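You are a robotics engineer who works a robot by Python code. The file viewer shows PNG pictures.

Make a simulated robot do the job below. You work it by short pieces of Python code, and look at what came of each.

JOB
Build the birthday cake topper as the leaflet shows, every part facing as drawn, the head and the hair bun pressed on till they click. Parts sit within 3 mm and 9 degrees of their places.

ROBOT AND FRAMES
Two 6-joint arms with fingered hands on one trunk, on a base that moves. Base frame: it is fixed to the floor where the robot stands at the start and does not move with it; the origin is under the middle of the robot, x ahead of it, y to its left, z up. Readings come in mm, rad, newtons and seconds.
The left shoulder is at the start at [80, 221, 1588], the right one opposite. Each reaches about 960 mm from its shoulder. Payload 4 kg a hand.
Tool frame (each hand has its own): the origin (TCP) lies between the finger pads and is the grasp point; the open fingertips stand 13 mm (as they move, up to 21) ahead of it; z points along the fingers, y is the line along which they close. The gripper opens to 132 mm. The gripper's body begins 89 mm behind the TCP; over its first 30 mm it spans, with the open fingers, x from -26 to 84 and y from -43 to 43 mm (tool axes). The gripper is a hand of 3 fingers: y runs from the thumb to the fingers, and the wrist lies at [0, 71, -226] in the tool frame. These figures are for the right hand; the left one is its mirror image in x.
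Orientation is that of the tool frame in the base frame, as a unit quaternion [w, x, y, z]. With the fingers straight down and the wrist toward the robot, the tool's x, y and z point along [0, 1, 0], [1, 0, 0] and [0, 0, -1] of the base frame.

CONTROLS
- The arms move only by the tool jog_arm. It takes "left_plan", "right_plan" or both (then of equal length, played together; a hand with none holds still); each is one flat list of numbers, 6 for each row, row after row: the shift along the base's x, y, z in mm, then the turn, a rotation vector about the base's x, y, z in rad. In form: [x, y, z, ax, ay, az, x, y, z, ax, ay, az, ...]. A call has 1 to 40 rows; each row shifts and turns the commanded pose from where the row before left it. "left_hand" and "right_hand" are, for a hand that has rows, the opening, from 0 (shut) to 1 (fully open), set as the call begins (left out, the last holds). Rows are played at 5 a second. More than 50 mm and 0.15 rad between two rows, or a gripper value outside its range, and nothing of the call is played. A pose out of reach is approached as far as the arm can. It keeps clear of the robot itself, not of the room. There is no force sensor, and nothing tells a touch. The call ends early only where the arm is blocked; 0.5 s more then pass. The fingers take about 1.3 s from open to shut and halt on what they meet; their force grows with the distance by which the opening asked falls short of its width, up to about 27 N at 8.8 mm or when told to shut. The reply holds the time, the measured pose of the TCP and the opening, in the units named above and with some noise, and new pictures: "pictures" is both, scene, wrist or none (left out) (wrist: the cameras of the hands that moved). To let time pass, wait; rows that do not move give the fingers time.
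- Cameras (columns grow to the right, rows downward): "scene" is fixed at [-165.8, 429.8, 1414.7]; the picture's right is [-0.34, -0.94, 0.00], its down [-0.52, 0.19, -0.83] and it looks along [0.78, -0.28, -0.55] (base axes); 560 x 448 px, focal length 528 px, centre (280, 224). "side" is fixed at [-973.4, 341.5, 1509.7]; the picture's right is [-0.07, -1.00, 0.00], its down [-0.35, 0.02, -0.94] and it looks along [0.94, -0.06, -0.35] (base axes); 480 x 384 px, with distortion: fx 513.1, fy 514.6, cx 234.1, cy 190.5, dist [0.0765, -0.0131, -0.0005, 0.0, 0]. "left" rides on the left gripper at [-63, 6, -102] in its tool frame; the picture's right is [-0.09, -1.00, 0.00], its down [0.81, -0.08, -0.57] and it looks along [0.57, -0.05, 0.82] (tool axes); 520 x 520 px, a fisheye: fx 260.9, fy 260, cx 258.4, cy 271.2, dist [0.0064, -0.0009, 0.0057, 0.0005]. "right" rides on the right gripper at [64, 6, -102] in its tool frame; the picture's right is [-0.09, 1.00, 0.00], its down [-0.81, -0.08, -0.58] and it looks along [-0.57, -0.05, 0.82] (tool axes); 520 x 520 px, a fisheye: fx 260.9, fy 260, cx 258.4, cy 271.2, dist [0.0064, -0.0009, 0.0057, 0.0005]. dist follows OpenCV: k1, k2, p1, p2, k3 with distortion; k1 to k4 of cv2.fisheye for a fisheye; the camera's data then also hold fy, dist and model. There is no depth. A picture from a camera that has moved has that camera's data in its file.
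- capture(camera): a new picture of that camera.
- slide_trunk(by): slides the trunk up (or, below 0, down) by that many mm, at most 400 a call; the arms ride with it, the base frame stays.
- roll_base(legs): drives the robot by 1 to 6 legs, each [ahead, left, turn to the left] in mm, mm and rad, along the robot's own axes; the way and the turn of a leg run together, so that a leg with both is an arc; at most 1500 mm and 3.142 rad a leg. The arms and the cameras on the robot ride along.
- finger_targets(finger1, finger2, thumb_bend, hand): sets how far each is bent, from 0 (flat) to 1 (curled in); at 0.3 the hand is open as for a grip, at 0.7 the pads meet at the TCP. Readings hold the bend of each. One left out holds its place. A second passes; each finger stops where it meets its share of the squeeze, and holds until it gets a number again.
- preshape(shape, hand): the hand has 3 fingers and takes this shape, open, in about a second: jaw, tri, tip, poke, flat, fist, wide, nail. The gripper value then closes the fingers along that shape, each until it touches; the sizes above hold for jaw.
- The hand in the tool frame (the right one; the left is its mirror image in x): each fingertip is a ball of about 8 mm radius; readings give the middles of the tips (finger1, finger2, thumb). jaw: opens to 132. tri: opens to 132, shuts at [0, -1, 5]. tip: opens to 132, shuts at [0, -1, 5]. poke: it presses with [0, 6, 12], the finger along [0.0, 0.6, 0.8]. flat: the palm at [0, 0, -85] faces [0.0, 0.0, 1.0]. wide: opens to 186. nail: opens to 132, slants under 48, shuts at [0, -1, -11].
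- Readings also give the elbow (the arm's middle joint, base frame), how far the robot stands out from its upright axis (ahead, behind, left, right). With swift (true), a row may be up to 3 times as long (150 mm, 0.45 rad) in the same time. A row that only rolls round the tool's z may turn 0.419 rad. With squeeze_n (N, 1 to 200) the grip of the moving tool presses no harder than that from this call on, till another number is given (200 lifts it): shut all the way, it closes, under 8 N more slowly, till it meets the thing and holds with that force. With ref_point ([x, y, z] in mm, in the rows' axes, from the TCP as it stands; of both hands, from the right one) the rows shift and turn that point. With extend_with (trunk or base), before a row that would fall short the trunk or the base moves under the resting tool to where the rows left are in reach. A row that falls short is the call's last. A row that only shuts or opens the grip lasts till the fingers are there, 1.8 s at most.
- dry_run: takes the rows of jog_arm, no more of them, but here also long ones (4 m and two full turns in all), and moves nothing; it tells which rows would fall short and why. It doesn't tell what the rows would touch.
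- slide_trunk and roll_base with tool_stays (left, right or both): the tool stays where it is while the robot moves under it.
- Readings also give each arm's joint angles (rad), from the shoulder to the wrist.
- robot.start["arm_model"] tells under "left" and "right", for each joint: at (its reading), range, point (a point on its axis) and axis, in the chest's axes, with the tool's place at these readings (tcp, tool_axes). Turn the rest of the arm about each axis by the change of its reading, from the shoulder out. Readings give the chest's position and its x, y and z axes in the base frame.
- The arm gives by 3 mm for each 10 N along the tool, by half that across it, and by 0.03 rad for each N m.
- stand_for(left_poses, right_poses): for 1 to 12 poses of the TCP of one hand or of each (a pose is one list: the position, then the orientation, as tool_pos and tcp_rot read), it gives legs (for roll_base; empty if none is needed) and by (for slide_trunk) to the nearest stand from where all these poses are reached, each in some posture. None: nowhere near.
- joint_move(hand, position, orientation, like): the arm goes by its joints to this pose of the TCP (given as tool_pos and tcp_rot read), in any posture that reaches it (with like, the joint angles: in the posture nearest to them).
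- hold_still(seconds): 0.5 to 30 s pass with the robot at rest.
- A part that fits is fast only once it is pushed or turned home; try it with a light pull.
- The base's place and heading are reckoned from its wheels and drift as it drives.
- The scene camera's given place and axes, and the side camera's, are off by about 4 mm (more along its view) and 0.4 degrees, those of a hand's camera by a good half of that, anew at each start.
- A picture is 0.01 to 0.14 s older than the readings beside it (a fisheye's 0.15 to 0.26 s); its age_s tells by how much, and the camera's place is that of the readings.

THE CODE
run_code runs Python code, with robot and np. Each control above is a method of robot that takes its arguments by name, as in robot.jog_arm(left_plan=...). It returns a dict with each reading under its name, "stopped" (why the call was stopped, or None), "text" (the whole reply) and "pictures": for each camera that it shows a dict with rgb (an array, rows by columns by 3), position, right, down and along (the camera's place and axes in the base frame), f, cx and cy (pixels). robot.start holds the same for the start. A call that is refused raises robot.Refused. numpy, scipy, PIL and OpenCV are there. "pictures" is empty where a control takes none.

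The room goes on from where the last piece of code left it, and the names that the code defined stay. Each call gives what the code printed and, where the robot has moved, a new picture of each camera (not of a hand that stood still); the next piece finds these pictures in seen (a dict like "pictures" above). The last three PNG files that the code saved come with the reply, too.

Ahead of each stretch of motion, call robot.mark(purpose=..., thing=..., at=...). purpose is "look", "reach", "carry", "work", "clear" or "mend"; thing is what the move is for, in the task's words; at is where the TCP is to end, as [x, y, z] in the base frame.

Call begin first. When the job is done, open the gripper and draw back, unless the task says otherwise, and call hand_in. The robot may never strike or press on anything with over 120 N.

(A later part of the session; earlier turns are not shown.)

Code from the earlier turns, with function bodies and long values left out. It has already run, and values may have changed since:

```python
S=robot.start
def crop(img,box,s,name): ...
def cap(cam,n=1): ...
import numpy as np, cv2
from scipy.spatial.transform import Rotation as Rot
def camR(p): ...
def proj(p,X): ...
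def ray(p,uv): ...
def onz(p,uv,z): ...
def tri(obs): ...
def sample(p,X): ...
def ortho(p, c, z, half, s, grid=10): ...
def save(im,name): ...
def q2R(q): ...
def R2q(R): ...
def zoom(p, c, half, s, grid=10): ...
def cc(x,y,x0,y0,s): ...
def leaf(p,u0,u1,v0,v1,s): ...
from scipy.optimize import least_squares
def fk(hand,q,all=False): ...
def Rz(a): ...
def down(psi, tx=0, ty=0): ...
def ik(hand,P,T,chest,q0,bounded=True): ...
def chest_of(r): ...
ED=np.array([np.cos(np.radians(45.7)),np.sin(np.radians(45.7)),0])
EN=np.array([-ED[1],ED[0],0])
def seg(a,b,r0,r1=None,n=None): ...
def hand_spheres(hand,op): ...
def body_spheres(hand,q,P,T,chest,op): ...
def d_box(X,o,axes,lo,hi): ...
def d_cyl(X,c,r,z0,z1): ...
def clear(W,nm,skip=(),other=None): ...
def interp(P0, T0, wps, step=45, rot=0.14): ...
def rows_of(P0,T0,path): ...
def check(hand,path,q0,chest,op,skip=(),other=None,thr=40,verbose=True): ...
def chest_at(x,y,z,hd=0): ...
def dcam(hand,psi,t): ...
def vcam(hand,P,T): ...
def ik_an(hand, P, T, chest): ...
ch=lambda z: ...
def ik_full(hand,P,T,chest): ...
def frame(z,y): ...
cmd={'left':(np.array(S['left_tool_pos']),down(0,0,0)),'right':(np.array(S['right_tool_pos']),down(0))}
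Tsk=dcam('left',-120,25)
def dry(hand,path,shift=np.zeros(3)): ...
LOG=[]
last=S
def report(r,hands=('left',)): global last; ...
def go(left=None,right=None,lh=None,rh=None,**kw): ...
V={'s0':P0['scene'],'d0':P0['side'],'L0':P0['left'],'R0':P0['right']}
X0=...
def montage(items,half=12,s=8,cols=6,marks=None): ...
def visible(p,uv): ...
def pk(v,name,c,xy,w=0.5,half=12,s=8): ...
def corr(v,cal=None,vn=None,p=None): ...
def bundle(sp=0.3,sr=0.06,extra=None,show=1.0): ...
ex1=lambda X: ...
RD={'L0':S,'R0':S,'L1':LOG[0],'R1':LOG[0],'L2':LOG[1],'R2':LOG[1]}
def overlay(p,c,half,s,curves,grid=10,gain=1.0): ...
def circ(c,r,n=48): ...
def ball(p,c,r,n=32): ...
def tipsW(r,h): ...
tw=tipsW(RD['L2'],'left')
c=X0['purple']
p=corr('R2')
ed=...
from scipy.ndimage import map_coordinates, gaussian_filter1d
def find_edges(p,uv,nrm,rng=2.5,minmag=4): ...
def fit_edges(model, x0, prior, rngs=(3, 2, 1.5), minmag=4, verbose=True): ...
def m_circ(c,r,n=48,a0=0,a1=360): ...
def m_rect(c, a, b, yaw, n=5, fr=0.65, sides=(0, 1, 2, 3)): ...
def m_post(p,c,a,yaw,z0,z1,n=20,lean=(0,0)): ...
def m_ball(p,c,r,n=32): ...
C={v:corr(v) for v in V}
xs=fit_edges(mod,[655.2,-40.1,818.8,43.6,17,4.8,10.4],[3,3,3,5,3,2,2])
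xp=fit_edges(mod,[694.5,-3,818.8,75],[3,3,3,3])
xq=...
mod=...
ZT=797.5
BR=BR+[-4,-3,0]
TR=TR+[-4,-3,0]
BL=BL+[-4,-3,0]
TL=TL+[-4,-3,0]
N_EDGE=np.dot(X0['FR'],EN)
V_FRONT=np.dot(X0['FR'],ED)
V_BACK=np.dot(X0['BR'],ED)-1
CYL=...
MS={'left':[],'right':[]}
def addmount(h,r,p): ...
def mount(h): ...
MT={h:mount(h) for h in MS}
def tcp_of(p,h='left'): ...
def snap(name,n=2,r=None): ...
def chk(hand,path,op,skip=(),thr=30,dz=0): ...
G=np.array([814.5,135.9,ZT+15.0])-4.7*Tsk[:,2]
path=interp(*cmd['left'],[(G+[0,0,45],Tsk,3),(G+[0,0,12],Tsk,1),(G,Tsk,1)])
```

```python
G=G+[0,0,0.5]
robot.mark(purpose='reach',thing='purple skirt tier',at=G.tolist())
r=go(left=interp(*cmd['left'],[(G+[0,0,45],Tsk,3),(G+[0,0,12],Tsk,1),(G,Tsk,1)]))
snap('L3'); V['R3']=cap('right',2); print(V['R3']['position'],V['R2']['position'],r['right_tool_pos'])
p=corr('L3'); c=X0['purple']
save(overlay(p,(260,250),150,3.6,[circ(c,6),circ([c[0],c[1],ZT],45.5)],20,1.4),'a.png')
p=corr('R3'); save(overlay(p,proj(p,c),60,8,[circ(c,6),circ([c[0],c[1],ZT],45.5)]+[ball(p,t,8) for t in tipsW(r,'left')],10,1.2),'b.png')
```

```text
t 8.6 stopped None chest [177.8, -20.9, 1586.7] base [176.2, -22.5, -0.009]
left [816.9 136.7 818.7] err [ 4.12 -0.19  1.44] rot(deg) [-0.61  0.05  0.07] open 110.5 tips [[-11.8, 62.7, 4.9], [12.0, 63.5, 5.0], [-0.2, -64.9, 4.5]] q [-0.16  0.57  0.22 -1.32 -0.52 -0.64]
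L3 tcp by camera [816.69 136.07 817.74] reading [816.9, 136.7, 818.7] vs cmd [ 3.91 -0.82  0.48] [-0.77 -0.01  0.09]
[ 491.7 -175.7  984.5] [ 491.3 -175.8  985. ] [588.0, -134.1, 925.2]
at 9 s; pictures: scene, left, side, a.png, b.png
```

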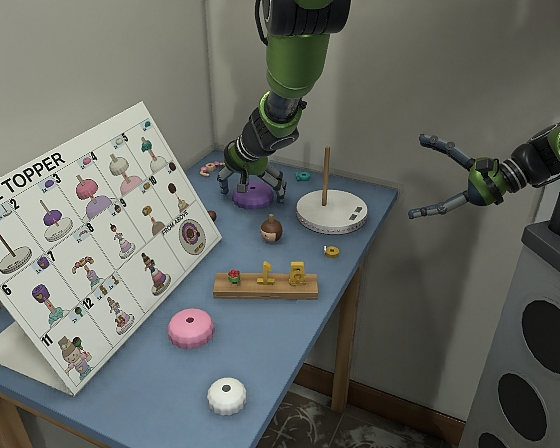

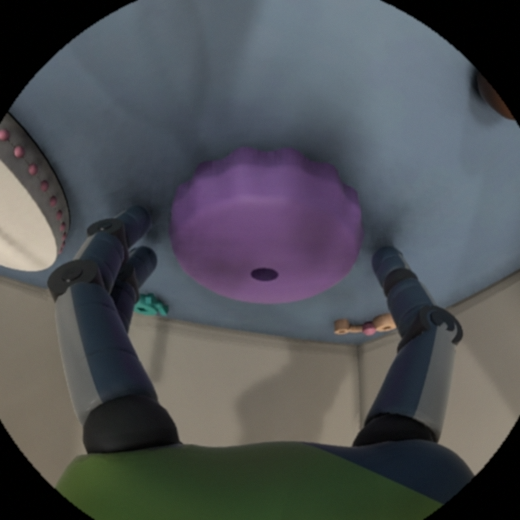

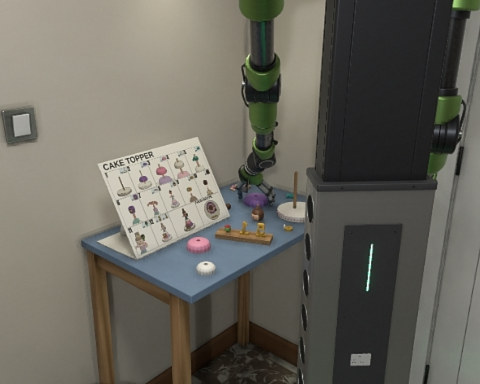

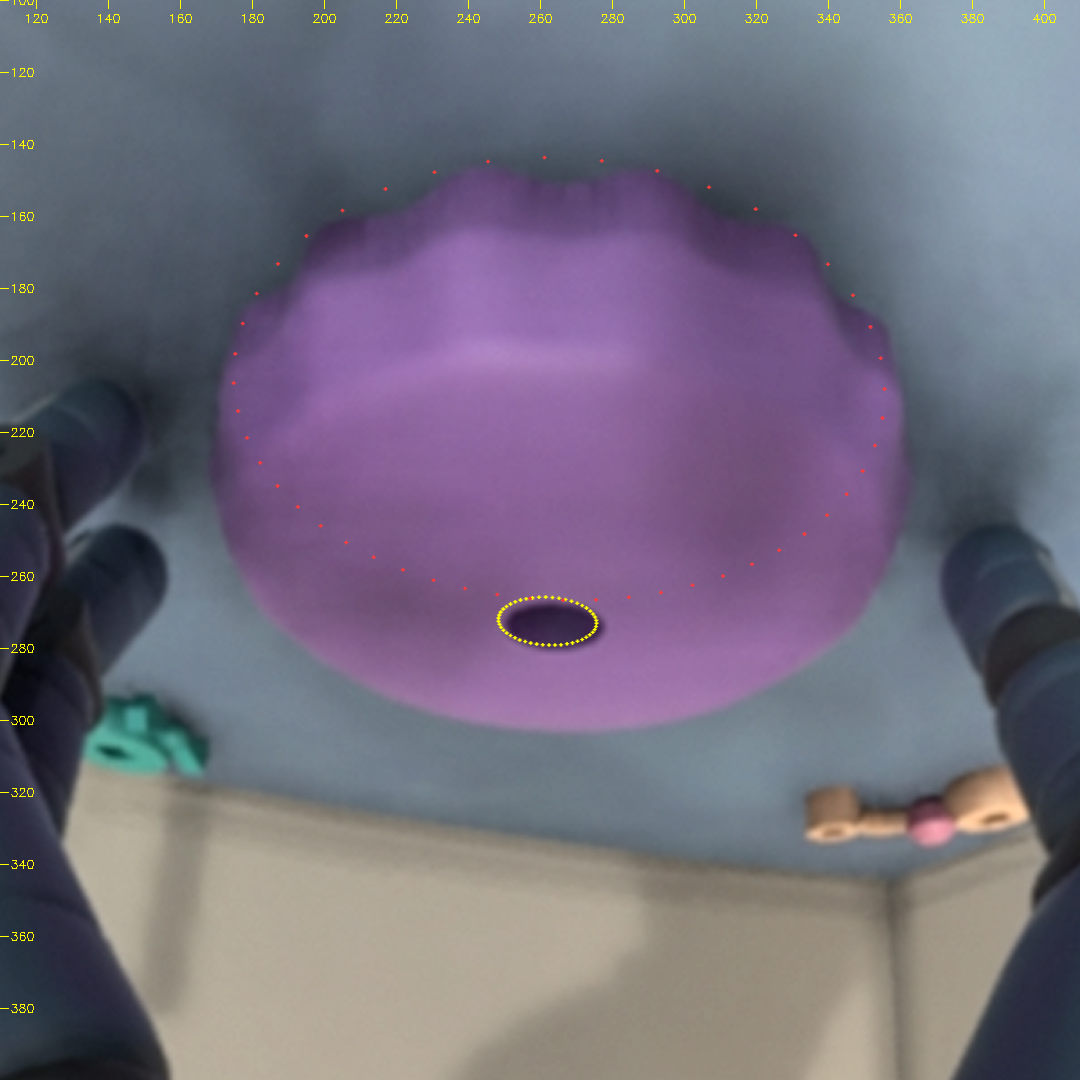

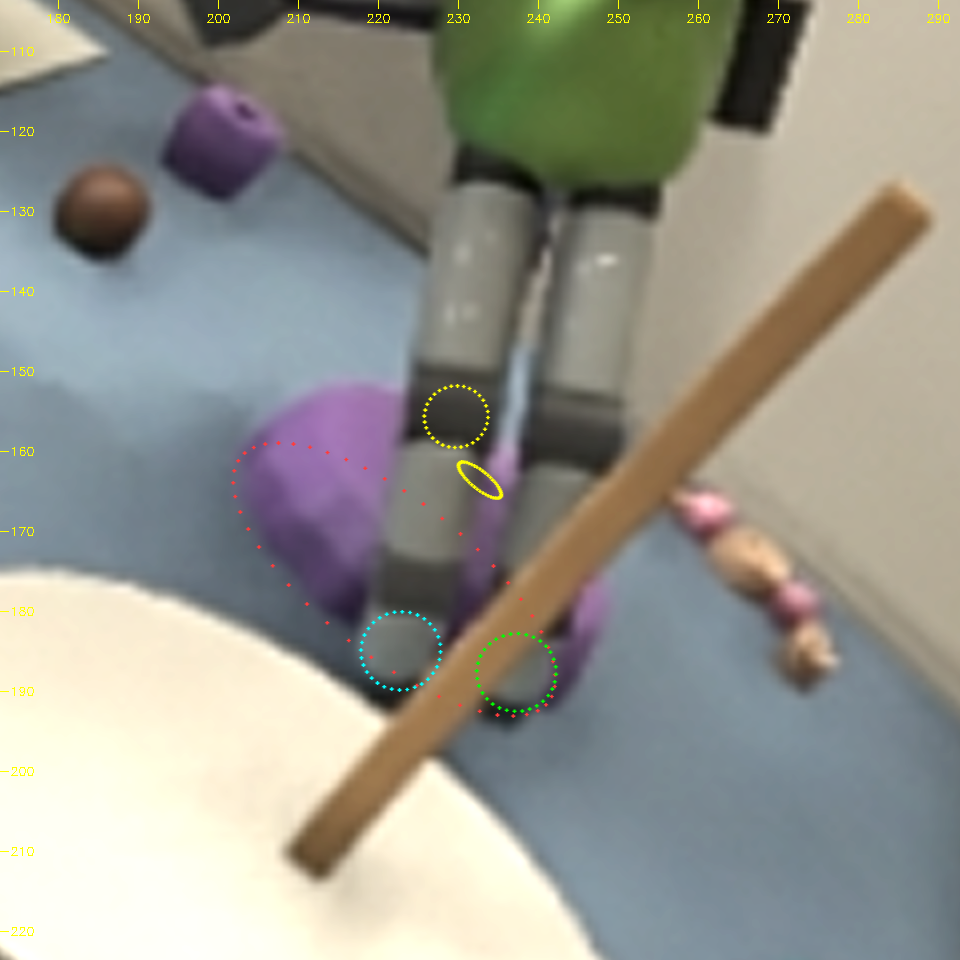

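```python
print(tipsW(r,'left'))
p=corr('L3')
def mod(x): return [(p,*m_circ(x[:3],x[3],24))]
items=[('L3',k,proj(p,X0[k])) for k in ('purple','sash','hand','arms','BR')]
save(montage(items,half=20,s=7,cols=5),'a.png')
# table edges seen from several heights
C={v:corr(v) for v in V}
def line(a,b,n): 
    t=np.linspace(0,1,n)[:,None]; return a+(b-a)*t,np.tile((b-a)/np.linalg.norm(b-a),(n,1))
def mod(x):
    fr=np.array([x[0],x[1],x[2]]); ed_=Rz(x[3])@[1,0,0]; en=Rz(x[3])@[0,1,0]
    return [(C['L3'],*line(fr+ed_*250,fr+ed_*400,15)),(C['L2'],*line(fr+ed_*200,fr+ed_*470,15)),(C['L0'],*line(fr+ed_*260,fr+ed_*470,15)),(C['L1'],*line(fr+ed_*250,fr+ed_*470,15)),(C['R0'],*line(fr+ed_*10,fr+ed_*200,15)),(C['R2'],*line(fr+ed_*10,fr+ed_*470,15)),
     (C['R0'],*line(fr+en*10,fr+en*300,15)),(C['L1'],*line(fr+en*200,fr+en*350,15)),(C['R2'],*line(fr+en*10,fr+en*350,15))]
fit_edges(mod,[742.3,-194.4,797.5,45.5],[5,5,5,3])
```

```text
[[778.13  86.57 809.84]
 [796.47  75.2  819.91]
 [850.77 192.04 813.92]]
fit [ 740.18 -195.42  798.89   44.51] +- [0.24 0.15 0.13 0.04] n [14, 5, 15, 6, 15, 15, 13, 15, 12] mad 0.32
at 9 s; pictures: a.png
```

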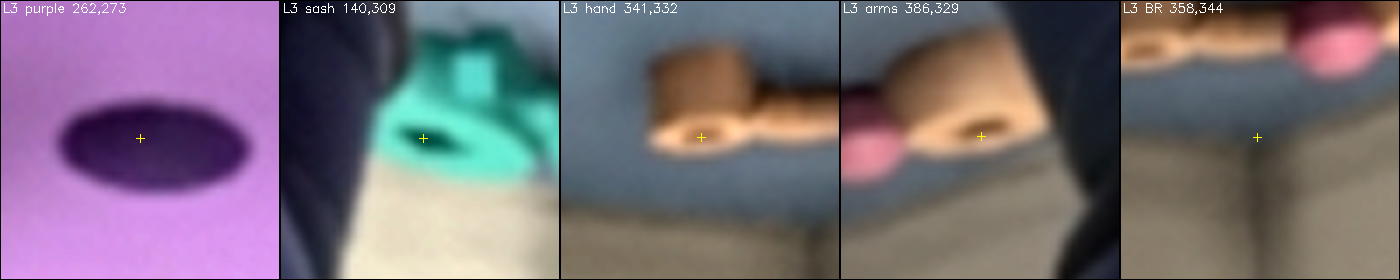

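```python
for a in [('L3','purple',(262,273),(154,146),.3),('L3','sash',(140,309),(434,141),.4),('L3','hand',(341,332),(703,134),.4),('L3','arms',(386,329),(982,130),.4),('L3','BR',(358,344),(1252,141),1)]: pk(*a,half=20,s=7)
ex1=lambda X:[(X['slot1'][2]-X['slot2'][2])/.1,(X['FR'][2]-X['BR'][2])/.3,(X['slot1'][2]-20-X['FR'][2])/.7]
bundle(extra=ex1)
ZT=799.0
robot.mark(purpose='reach',thing='purple skirt tier',at=(G+[0,0,2]).tolist())
r=go(left=[(cmd['left'][0]+[-2.5,0.5,2.0],Tsk)])
snap('L4',1)
r=go(left=[cmd['left']],lh=0,squeeze_n=12)
snap('L5')
```

```text
L [-4.58  0.01 -1.83  0.18 -0.06 -0.03] +- [0.65 0.68 0.69 0.09 0.11 0.1 ]
R [-0.04  0.32 -1.29  0.19  0.09  0.1 ] +- [0.96 0.85 0.76 0.13 0.1  0.11]
s [-0.05  4.48  4.61 -0.06 -0.15  0.28] +- [2.2  2.31 2.42 0.12 0.11 0.14]
d [ 0.89  0.45  1.76 -0.14 -0.14  0.08] +- [3.39 3.33 5.27 0.11 0.11 0.2 ]
A [-4.69 -1.59 -0.1 ] +- [0.58 0.61 0.1 ]
BR       [1096.54  154.9   797.89] +- [2.32 1.06 0.93]
FR       [ 742.24 -194.4   797.92] +- [1.11 1.06 0.89]
arms     [985.79 192.89 810.84] +- [1.33 0.57 1.13]
bodice   [827.07 317.4  823.19] +- [0.93 0.88 1.38]
bun      [761.45 245.35 808.4 ] +- [0.95 0.78 1.28]
hand     [977.28 147.55 810.34] +- [1.34 0.58 1.12]
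leafBR   [682.43 241.5  804.11] +- [0.95 0.89 1.21]
peg      [652.8  147.58 856.47] +- [0.68 0.82 0.97]
pink     [450.47 352.76 824.98] +- [1.15 1.15 0.98]
purple   [814.91 135.97 827.33] +- [0.64 0.55 0.85]
sash     [865.4   -8.2  810.52] +- [0.79 0.7  0.88]
slot1    [643.76 -27.68 818.42] +- [0.79 0.9  0.74]
slot2    [667.39 -52.49 818.42] +- [0.8  0.9  0.74]
tiara    [566.35  54.19 806.9 ] +- [0.7  0.94 0.66]
tip      [706.95   9.4  955.58] +- [1.   0.84 0.74]
white    [307.37 332.61 820.35] +- [1.24 1.47 1.01]
view noise {'L3': [-0.37, -0.13, -0.03, 0.01, -0.01, -0.01], 'R0': [-0.19, 0.15, -0.06, 0.03, 0.06, -0.0], 'R1': [0.05, -0.26, 0.14, 0.01, -0.03, -0.03], 'R2': [0.08, 0.03, -0.1, -0.02, 0.02, -0.02]}
rms 0.24 {('R2', 'BR'): [0.2, -1.3]}
t 9.4 stopped None chest [178.3, -21.1, 1587.0] base [176.2, -22.6, -0.009]
left [814.4 135.9 818.8] err [ 4.12 -1.49 -0.46] rot(deg) [-0.49  0.14  0.19] open 112.4 tips [[-12.0, 63.6, 5.7], [12.0, 63.5, 5.0], [-0.2, -64.9, 4.5]] q [-0.17  0.49  0.37 -1.2  -0.55 -0.79]
L4 tcp by camera [812.44 135.69 817.77] reading [814.4, 135.9, 818.8] vs cmd [ 2.16 -1.7  -1.49] [-0.58  0.13  0.24]
t 11.8 stopped None chest [175.7, -21.4, 1589.0] base [176.2, -22.6, -0.009]
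left [813.1 135.4 818.1] err [ 2.82 -1.99 -1.16] rot(deg) [-0.69  0.19  0.04] open 85.2 tips [[-12.7, 52.0, 5.1], [12.3, 47.9, 5.0], [-0.2, -51.3, 4.6]] q [-0.17  0.49  0.38 -1.19 -0.55 -0.8 ]
L5 tcp by camera [811.98 135.09 819.4 ] reading [813.1, 135.4, 818.1] vs cmd [ 1.7  -2.31  0.14] [-0.67  0.22 -0.09]
at 12 s; pictures: scene, left, side
```

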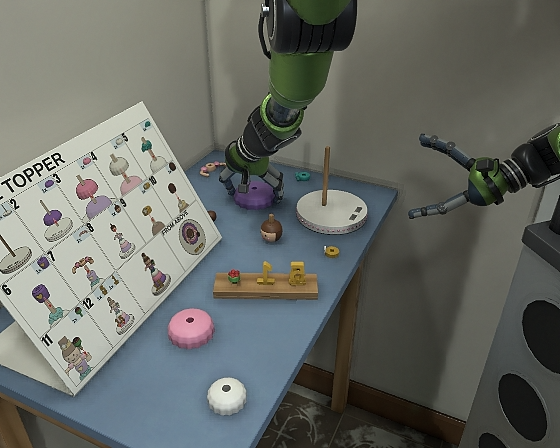

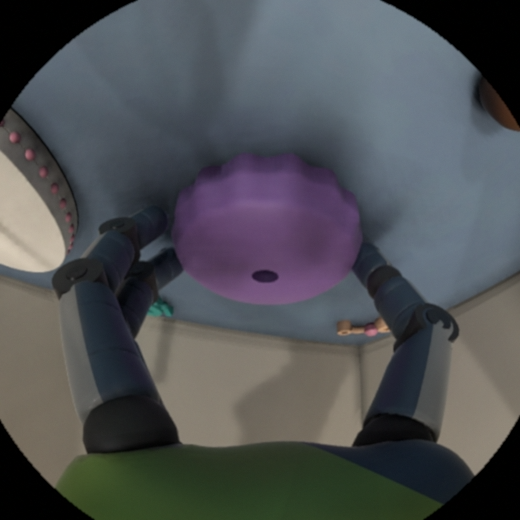

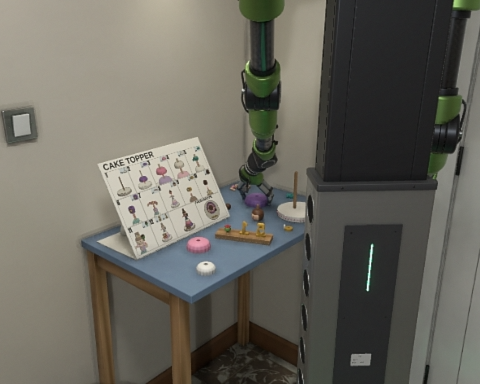

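```python
def shiftcam(p,x):
    p=dict(p); M=camR(p)@Rot.from_rotvec(np.radians(x[3:6])).as_matrix().T
    p['position']=p['position']+x[:3]; p['right'],p['down'],p['along']=M; return p
for v in ('L3','L4','L5'):
    p=corr(v,vn={})
    print(v,end=' '); x=fit_edges(lambda x:[(p,*m_circ([x[0],x[1],827.3],x[2],32))],[815,136,5.9],[5,5,1],rngs=(6,3,1.5))
    print('   in tool',(lambda P,T:T.T@(np.r_[x[:2],827.3]-P))(*tcp_of(V[v])))
# background shift between L4 and L5
g=lambda v:cv2.cvtColor(V[v]['rgb'],cv2.COLOR_RGB2GRAY)
pts=np.array([[[344,326]],[[370,328]],[[358,342]],[[45,170]],[[59,205]],[[18,125]],[[163,308]],[[495,110]]],np.float32)
for a,b in (('L3','L4'),('L4','L5')):
    n,st,_=cv2.calcOpticalFlowPyrLK(g(a),g(b),pts,None,winSize=(15,15),maxLevel=2)
    X=onz(corr(a,vn={}),pts[:,0],np.array([806,806,799,810,810,810,806,808.]))
    print(a,b,'seen',(n-pts)[:,0].ravel(),'\n   pred',(proj(corr(b,vn={}),X)-pts[:,0]).ravel())
p=corr('L5'); save(overlay(p,(260,235),130,4,[circ([x[0],x[1],827.3],6),circ([x[0],x[1],ZT],45.5)],20,1.4),'a.png')
```

```text
L3 fit [815.82 135.91   5.98] +- [0.06 0.05 0.04] n [32] mad 0.05
   in tool [ 3.49  0.68 -8.92]
L4 fit [813.28 136.25   5.93] +- [0.06 0.05 0.04] n [32] mad 0.05
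   in tool [ 4.46 -0.8  -8.44]
L5 fit [815.6  133.17   6.05] +- [0.06 0.05 0.04] n [32] mad 0.05
   in tool [ 7.07 -0.06 -5.41]
L3 L4 seen [ 0.44  1.09 -0.45  1.25 -0.45  1.64  5.08  0.04  4.79  0.44  6.81  1.79  1.66 -0.13 -1.44  4.99] 
   pred [ 0.52  1.51  0.09  1.4   0.03  1.13  7.01  4.97  6.21  4.31  7.61  5.41  2.91  2.12 -1.33 10.27]
L4 L5 seen [ 1.78 -0.01  1.61 -0.4   1.34 -0.47  5.08  2.32  4.97  1.43  4.34  1.6   3.31  1.01  1.83  4.8 ] 
   pred [ 1.45 -1.4   1.4  -1.34  1.48 -0.98  3.57 -1.78  3.16 -1.85  4.13 -1.44  2.   -1.36 -1.56 -2.51]
at 12 s; pictures: a.png
```

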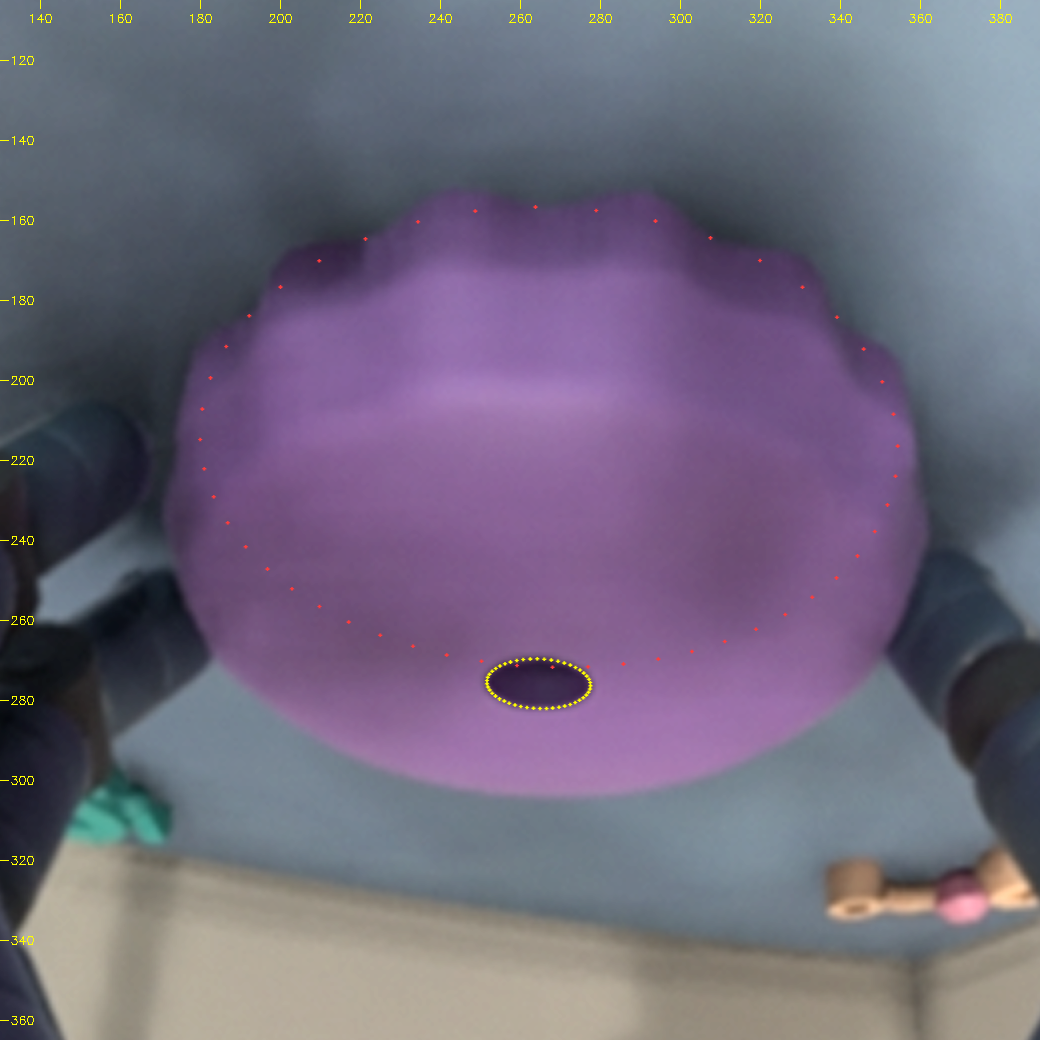

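```python
POST=np.array([706.9,9.3]); ZTIP=955.6
c0=cmd['left'][0]
H=np.array([POST[0]-3,POST[1]+1,ZTIP+9+19.5])
path=interp(*cmd['left'],[(c0+[0,0,12],Tsk),(c0+[0,0,50],Tsk),((803,125,915),Tsk),((790,110,955),Tsk),((768,84,982),Tsk),((735,45,992),Tsk),(H+[4,5,5],Tsk),(H,Tsk)],step=49)
del CYL['purple']; chk('left',path,88)
robot.mark(purpose='carry',thing='purple skirt tier',at=H.tolist())
r=go(left=path)
snap('L6',3); snap('R6',3)
save(zoom(V['L6'],(260,180),170,3.2,20),'a.png'); save(zoom(V['R6'],(270,140),90,6,10),'b.png')
```

```text
left rows 9 ikerr 0.0 q_end [-0.54  0.02  1.59 -0.74 -1.29 -1.29] margin [1.32 1.17 0.56 1.83 0.72 1.54] maxstep 0.31
    ['table 15 tip@0', 'post 18 tip@5']
   dry: every row is in reach
t 15.0 stopped None chest [178.0, -19.0, 1586.9] base [176.2, -22.6, -0.009]
left [703.3  12.8 984.2] err [-0.6  2.5  0.1] rot(deg) [ 0.15  0.08 -0.02] open 82.5 tips [[-11.7, 49.7, 6.1], [12.5, 47.6, 4.8], [-0.6, -52.1, 3.9]] q [-0.55  0.01  1.6  -0.74 -1.29 -1.29]
L6 tcp by camera [704.    11.07 983.85] reading [703.3, 12.8, 984.2] vs cmd [ 0.1   0.77 -0.25] [-0.    0.04  0.06]
R6 tcp by camera [ 589.4  -134.55  925.  ] reading [589.3, -135.1, 926.0] vs cmd [ 1.86 -0.07 -0.61] [-0.    0.07 -0.04]
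at 15 s; pictures: scene, left, side, a.png, b.png
```

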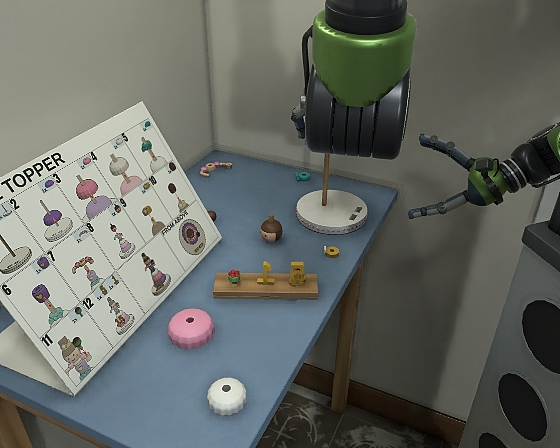

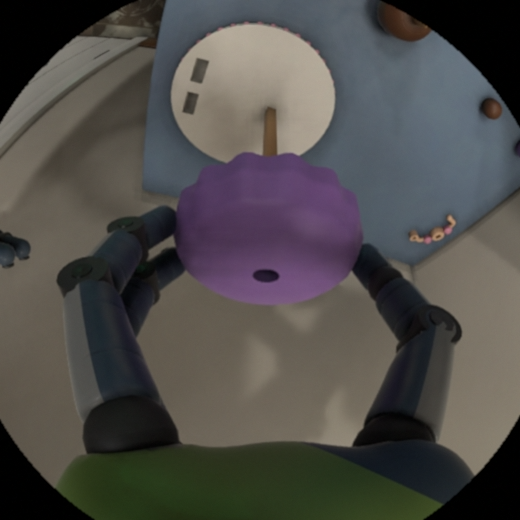

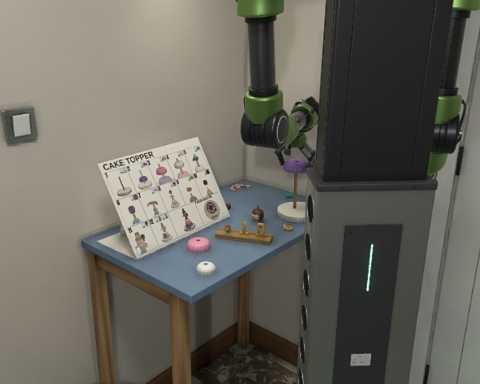

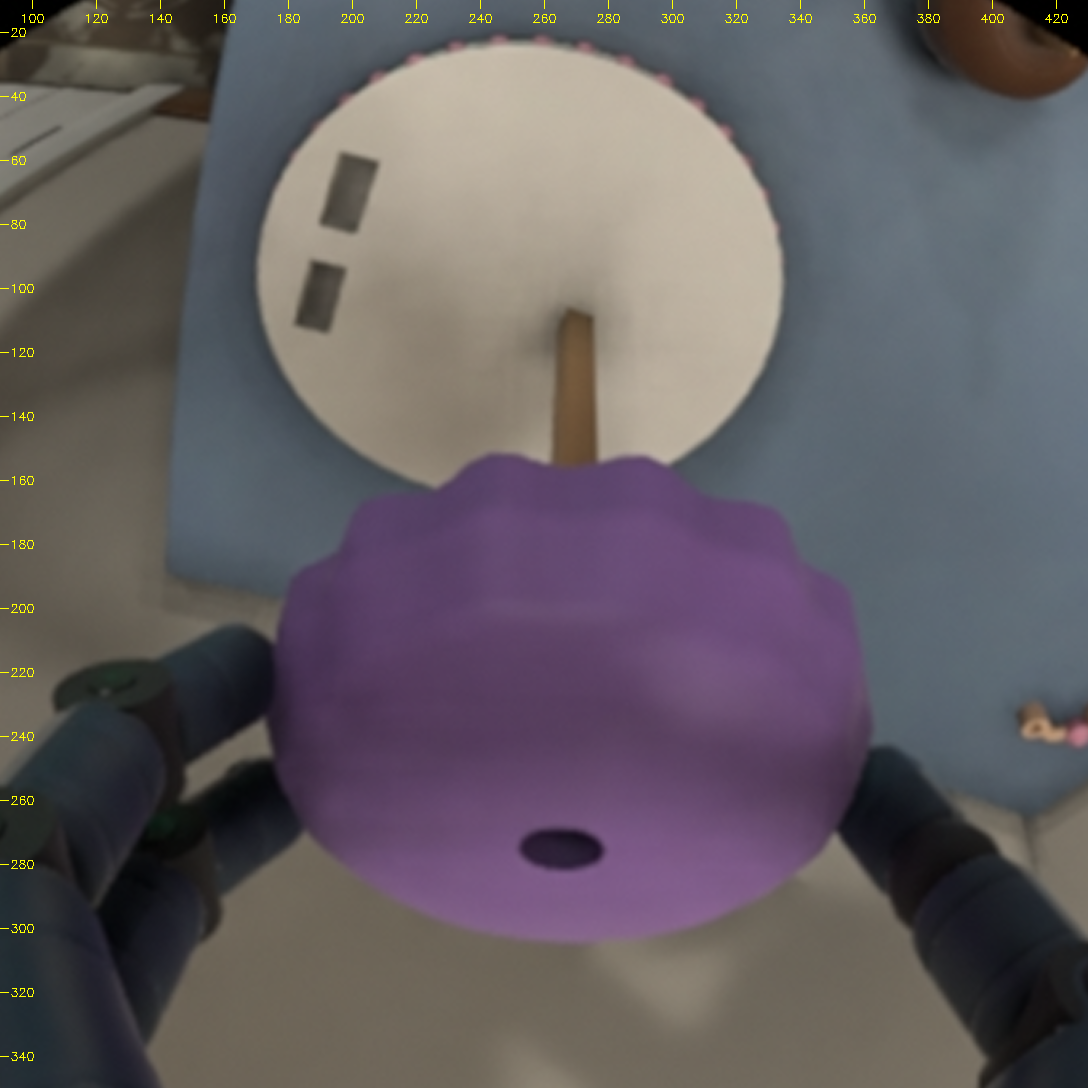

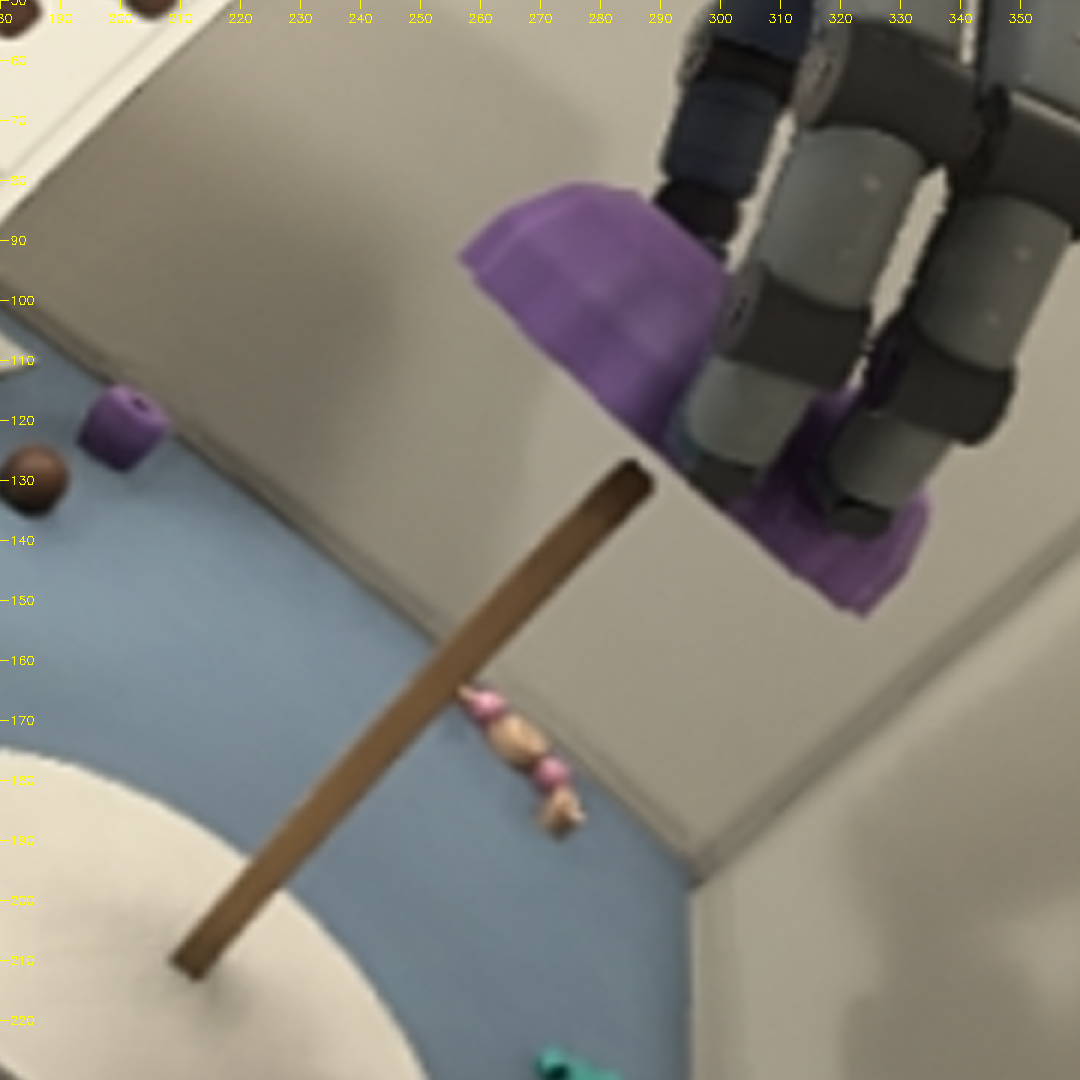

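```python
PL=dict(c=np.array([693.9,-3.1]),z=819.0,yaw=43.4,a=3.8)
def plate_pts():
    Q=Rz(PL['yaw']); c=np.r_[PL['c'],PL['z']]
    return c+Q@[18,0,0],[c+Q@[-54,sg*17.05,0] for sg in (1,-1)]
def plate_model(p,z0=826,z1=945,arc=(0,360),slots=(0,1)):
    post,sl=plate_pts()
    out=[(p,*m_circ(np.r_[PL['c'],PL['z']],75.05,90,*arc))]+[(p,*m_rect(sl[i],5.25,11.43,PL['yaw'])) for i in slots]
    if z1>z0: out.append((p,*m_post(p,post,PL['a'],PL['yaw'],z0,z1)))
    return out
def register(v,verbose=True,extra=None,sp=1.0,**kw):
    p0=corr(v,vn={})
    def mod(x):
        p=shiftcam(p0,x); return plate_model(p,**kw)+(extra(p) if extra else [])
    if verbose: print(v,end=' ')
    x=fit_edges(mod,np.zeros(6),[sp,sp,sp,.1,.1,.1],rngs=(3,2,1.2),verbose=verbose); C[v]=shiftcam(p0,x); return C[v]
def side(p,c,z0,z1,half,s,grid=5,gain=1.):
    d=np.r_[np.array(c[:2])-p['position'][:2],0]; d/=np.linalg.norm(d); e=np.array([d[1],-d[0],0])
    a=np.arange(-half,half+1e-6,1/s); z=np.arange(z1,z0,-1/s)
    X=np.array([c[0],c[1],0])+a[None,:,None]*e+z[:,None,None]*np.array([0,0,1.])
    im=np.clip(sample(p,X)*float(gain),0,255).astype(np.uint8)
    if grid:
        for g in np.arange(np.ceil(z0/grid)*grid,z1,grid):
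            r=int(round((z1-g)*s)); cv2.line(im,(0,r),(8,r),(255,255,0),1); cv2.putText(im,'%d'%g,(10,r+4),0,0.4,(255,255,0),1)
        for g in np.arange(-(half//grid)*grid,half,grid):
            r=int(round((g+half)*s)); cv2.line(im,(r,0),(r,8),(255,255,0),1); cv2.putText(im,'%d'%g,(r-8,22),0,0.4,(255,255,0),1)
        im[::6,int(round(half*s))]=(255,255,0)
    return im
register('L6',z1=880); register('R6'); register('R2'); register('R0'); register('L2',slots=(1,)); register('L1',slots=())
POST=plate_pts()[0][:2]; print(POST)
save(side(C['R6'],POST,935,1005,55,12,gain=1.3),'a.png')
save(side(C['R2'],POST,940,965,15,30,gain=1.3),'b.png')
```

```text
L6 fit [-0.96 -0.55  0.6   0.11  0.13 -0.19] +- [0.73 0.33 0.39 0.08 0.16 0.12] n [73, 20, 20, 40] mad 0.14
R6 fit [-2.59 -0.7   1.25 -0.04  0.07  0.23] +- [0.35 0.37 0.42 0.05 0.06 0.09] n [89, 20, 20, 40] mad 0.09
R2 fit [ 0.45 -0.09  0.44 -0.06  0.13  0.05] +- [0.28 0.3  0.41 0.05 0.06 0.07] n [89, 20, 20, 40] mad 0.11
R0 fit [-1.1   0.69 -0.1  -0.1   0.03 -0.07] +- [0.42 0.39 0.29 0.07 0.08 0.07] n [75, 20, 20, 38] mad 0.11
L2 fit [ 0.57 -0.14 -0.2   0.09  0.12  0.01] +- [0.24 0.21 0.51 0.09 0.05 0.08] n [59, 20, 39] mad 0.07
L1 fit [ 0.41 -0.49  0.77  0.14  0.05 -0.  ] +- [0.37 0.34 0.55 0.08 0.06 0.09] n [79, 40] mad 0.10
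[706.98   9.27]
at 15 s; pictures: a.png, b.png
```

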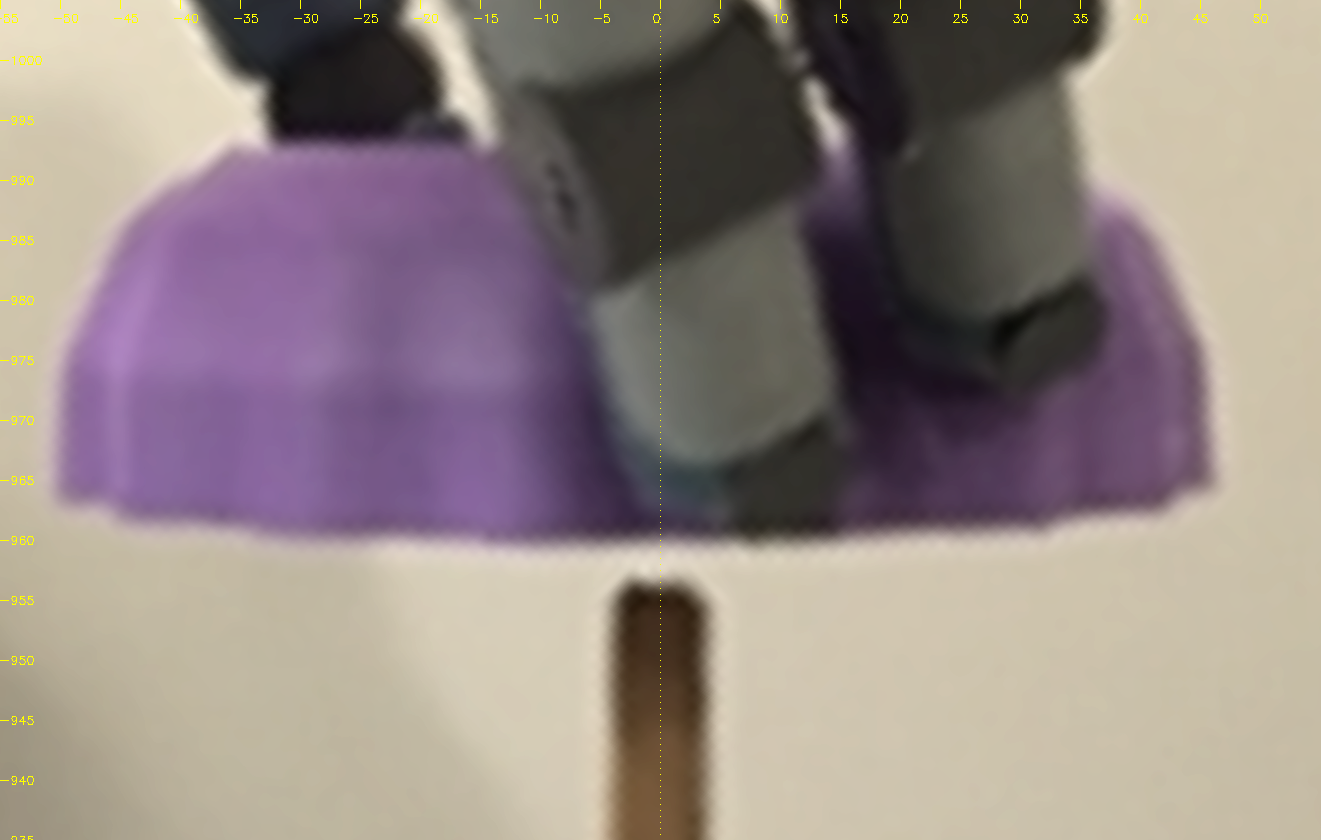

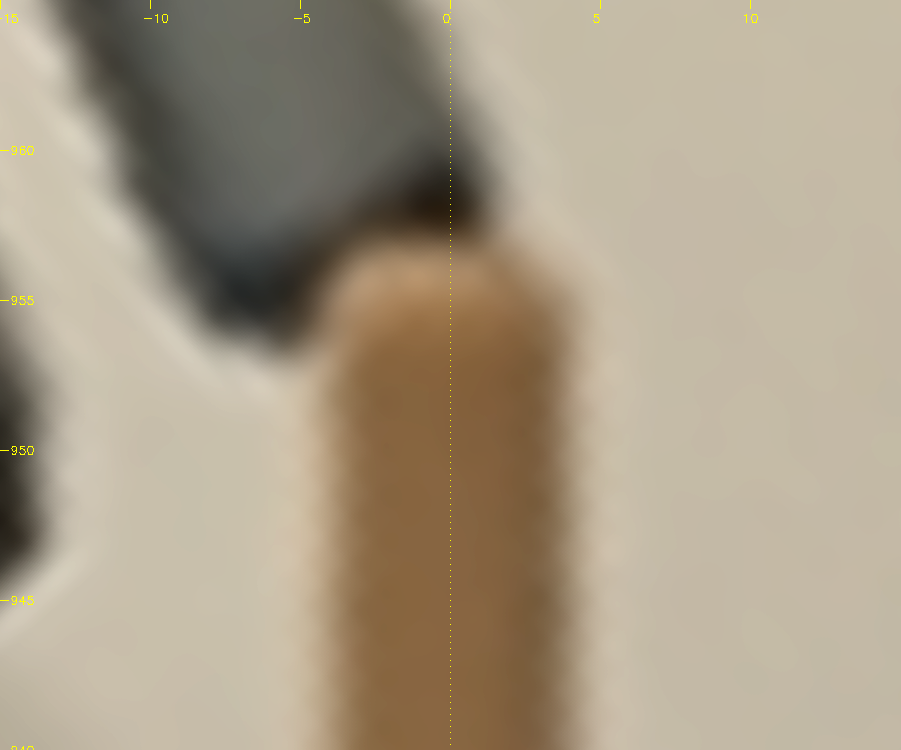

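```python
sil=r'''
def lathe(prof,eps=None,ph=0,nl=16,nt=360,dz=0.7):
    prof=np.array(prof,float); out=[]; th=np.arange(nt)*2*np.pi/nt
    eps=np.zeros(len(prof)) if eps is None else eps
    for i in range(len(prof)-1):
        for t in np.linspace(0,1,9):
            r,z=prof[i]+(prof[i+1]-prof[i])*t; e=eps[i]+(eps[i+1]-eps[i])*t
            rr=r+e*np.cos(nl*(th-np.radians(ph))); out.append(np.c_[rr*np.cos(th),rr*np.sin(th),np.full(nt,z)])
    return np.vstack(out)
def pose(x): 
    Q=Rot.from_rotvec(np.radians([x[3],x[4],0])).as_matrix()
    return lambda X:X@Q.T+x[:3]
def sil_idx(p,X,K=90):
    uv=proj(p,X); c=(uv.max(0)+uv.min(0))/2; d=uv-c; a=np.arctan2(d[:,1],d[:,0]); r=np.hypot(*d.T)
    nb=K*3; b=((a+np.pi)/(2*np.pi)*nb).astype(int)%nb; o=np.lexsort((r,b)); lastk=np.r_[b[o][1:]!=b[o][:-1],True]; idx=o[lastk]
    t=np.roll(uv[idx],-2,0)-np.roll(uv[idx],2,0); t/=np.linalg.norm(t,axis=1)[:,None]
    return idx[::3],np.c_[t[:,1],-t[:,0]][::3]
def colour_at(p,uv): return np.stack([map_coordinates(p['rgb'][...,c].astype(float),[uv[:,1],uv[:,0]],order=1,mode='nearest') for c in range(3)],-1)
def fit_shape(cams,shape,x0,prior,iscol,curves=None,rngs=(4,2.5,1.5),name=None,minmag=3,half=None):
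    x=np.array(x0,float); prior=np.array(prior,float)
    for rg in rngs:
        E=[]; X=shape(x)
        for p in cams:
            i,n=sil_idx(p,X); e,ok=find_edges(p,proj(p,X[i]),n,rg,minmag)
            ok&=iscol(colour_at(p,e-2*n))&~iscol(colour_at(p,e+2.5*n))&(colour_at(p,e+2.5*n).max(1)>55); E.append((p,i[ok],e[ok],n[ok]))
        F=[]
        for p,Y,Tn in (curves(x) if curves else []):
            uv=proj(p,Y); t=proj(p,Y+0.05*Tn)-uv; t/=np.linalg.norm(t,axis=1)[:,None]; n=np.c_[-t[:,1],t[:,0]]
            e,ok=find_edges(p,uv,n,rg,minmag); F.append((e,n,ok))
        def f(y):
            X=shape(y); r=[((proj(p,X[i])-e)*n).sum(1)/.3 for p,i,e,n in E]
            if curves: r+=[(((proj(p,Y)-e)*n).sum(1))[ok]/0.3 for (p,Y,_),(e,n,ok) in zip(curves(y),F)]
            return np.concatenate(r+[(y-x0)/prior])
        s=least_squares(f,x,loss='cauchy',f_scale=1.5); x=s.x
    print('fit',x,'\n +-',np.sqrt(np.diag(np.linalg.inv(s.jac.T@s.jac))),'n',[len(e[1]) for e in E],[int(q[2].sum()) for q in F],'mad %.2f'%np.median(np.abs(f(x)[:-len(x)]*.3)))
    if name:
        X=shape(x); ims=[]
        for p,i,e,n in E:
            uv=proj(p,X); c=(uv.max(0)+uv.min(0))/2; h=half or (uv.max(0)-uv.min(0)).max()*0.65+4
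            cv=[X[sil_idx(p,X)[0]],X[i]]+[Y for q,Y,_ in (curves(x) if curves else []) if q is p]
            ims.append(cv2.resize(overlay(p,c,h,350/h,cv,10,1.4),(700,700)))
        save(np.hstack(ims),name)
    return x
'''
open('sil.py','w').write(sil); exec(sil)
ispurple=lambda c:(c[:,2]>c[:,1]*1.25)&(c[:,0]>c[:,1]*1.12)
def skirt(x):  # x,y,z,tx,ty,phase,R,eps,r1,r2,z2,r3,H
    return pose(x)(lathe([(x[6],0),(x[6]-x[8],x[12]*.35),(x[6]-x[9],x[10]),(x[6]-x[11],x[12])],[x[7],x[7],x[7]*.3,0],x[5]))
def holec(p): return lambda x:[(p,*(lambda X,Tn:(pose(x)(X),Tn))(*m_circ([0,0,x[12]],5.97,24)))]
best=None
for ph in (4,):
    x0=[POST[0]-1.5,POST[1]+1.5,963.7,0,0,150+11.25,45.7,1.4,0.7,5.5,22,14,28.4]
    xk=fit_shape([C['L6'],C['R6']],skirt,x0,[3,3,3,1.5,1.5,6,2,1,1,2,2,4,.5],ispurple,holec(C['L6']),name='a.png',rngs=(5,3,2,1.5))
print('offset',xk[:2]-POST)
```

```text
fit [704.82   9.97 965.04   0.67  -0.93 167.46  45.83   1.38   0.17   4.83  22.45  12.83  28.  ] 
 +- [0.09 0.06 0.1  0.09 0.14 0.12 0.09 0.04 0.14 0.35 0.34 0.19 0.1 ] n [75, 39] [24] mad 0.14
offset [-2.15  0.7 ]
at 15 s; pictures: a.png
```

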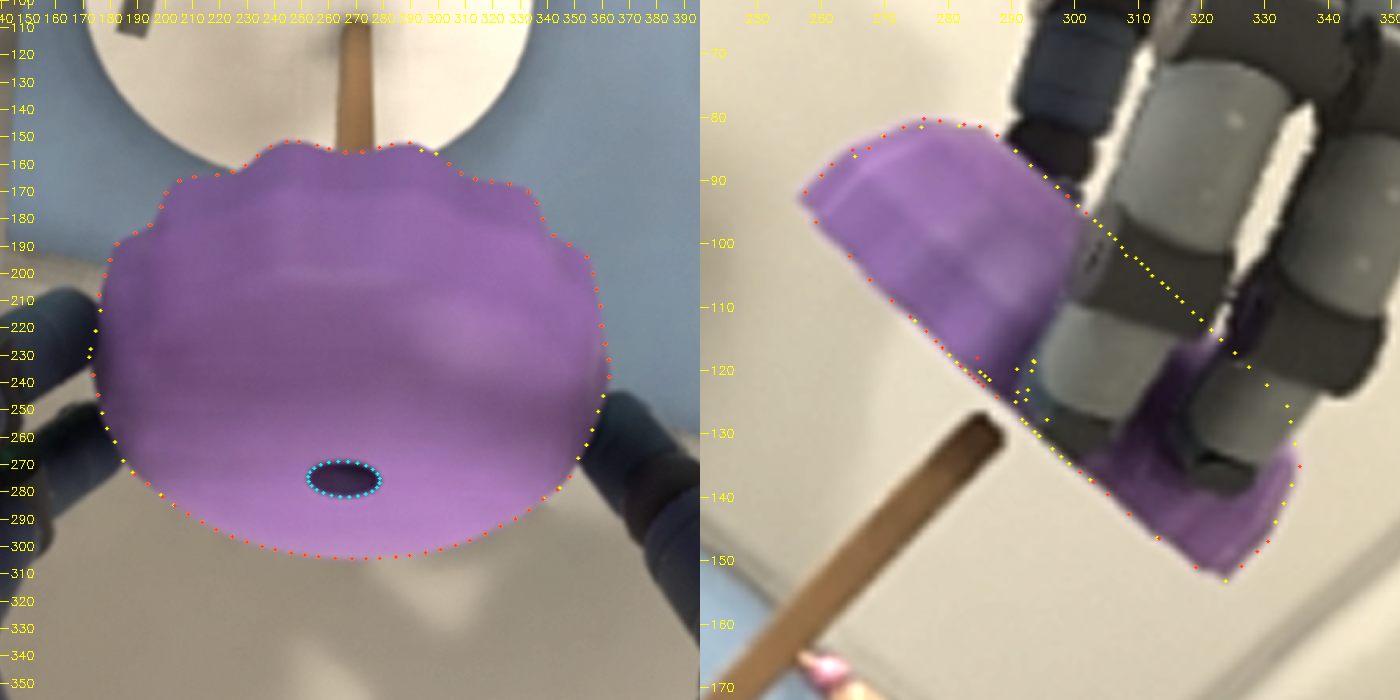

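```python
def nudge(d,n=1,rot=None,hand='left',**kw):
    P,T=cmd[hand]; T1=T if rot is None else Rot.from_rotvec(np.radians(rot)).as_matrix()@T
    return go(**{hand:interp(P,T,[(P+np.array(d,float),T1,n)])},**kw)
robot.mark(purpose='carry',thing='purple skirt tier',at=[706,9.7,838.5])
r=nudge([2.3,-0.6,-7])
snap('L7',2); snap('R7',2); register('L7',z1=875); register('R7')
x0=xk.copy(); x0[:3]+=[2.3,-0.6,-7]
xk2=fit_shape([C['L7'],C['R7']],skirt,x0,[3,3,3,1,1,3]+[.05]*7,ispurple,holec(C['L7']),name='a.png')
print('offset',xk2[:2]-POST)
save(side(C['R7'],POST,935,1000,55,10,gain=1.3),'b.png')
```

```text
t 15.6 stopped None chest [178.1, -19.2, 1586.9] base [176.2, -22.6, -0.009]
left [705.1   9.1 977.8] err [-1.1 -0.6  0.7] rot(deg) [ 0.15  0.08 -0.02] open 82.5 tips [[-11.7, 49.7, 6.1], [12.5, 47.6, 4.8], [-0.6, -52.1, 3.9]] q [-0.55  0.02  1.57 -0.75 -1.28 -1.27]
L7 tcp by camera [704.29   9.59 977.18] reading [705.1, 9.1, 977.8] vs cmd [-1.91 -0.11  0.08] [0.04 0.12 0.03]
R7 tcp by camera [ 589.52 -134.91  925.11] reading [589.4, -135.2, 926.0] vs cmd [ 1.98 -0.43 -0.51] [ 0.08  0.16 -0.07]
L7 fit [-0.92 -0.12  2.71  0.09  0.14 -0.18] +- [0.78 0.32 0.4  0.08 0.17 0.12] n [74, 20, 20, 40] mad 0.15
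R7 fit [-2.5  -0.51  0.94 -0.09 -0.02  0.31] +- [0.35 0.37 0.41 0.06 0.05 0.09] n [89, 20, 20, 40] mad 0.08
fit [703.63   9.59 961.75   0.64  -0.69 167.45  45.09   1.39   0.18   4.85  22.42  12.8   27.71] 
 +- [0.09 0.06 0.08 0.1  0.1  0.12 0.07 0.03 0.05 0.05 0.05 0.06 0.08] n [74, 37] [24] mad 0.16
offset [-3.34  0.32]
at 16 s; pictures: scene, left, side, a.png, b.png
```

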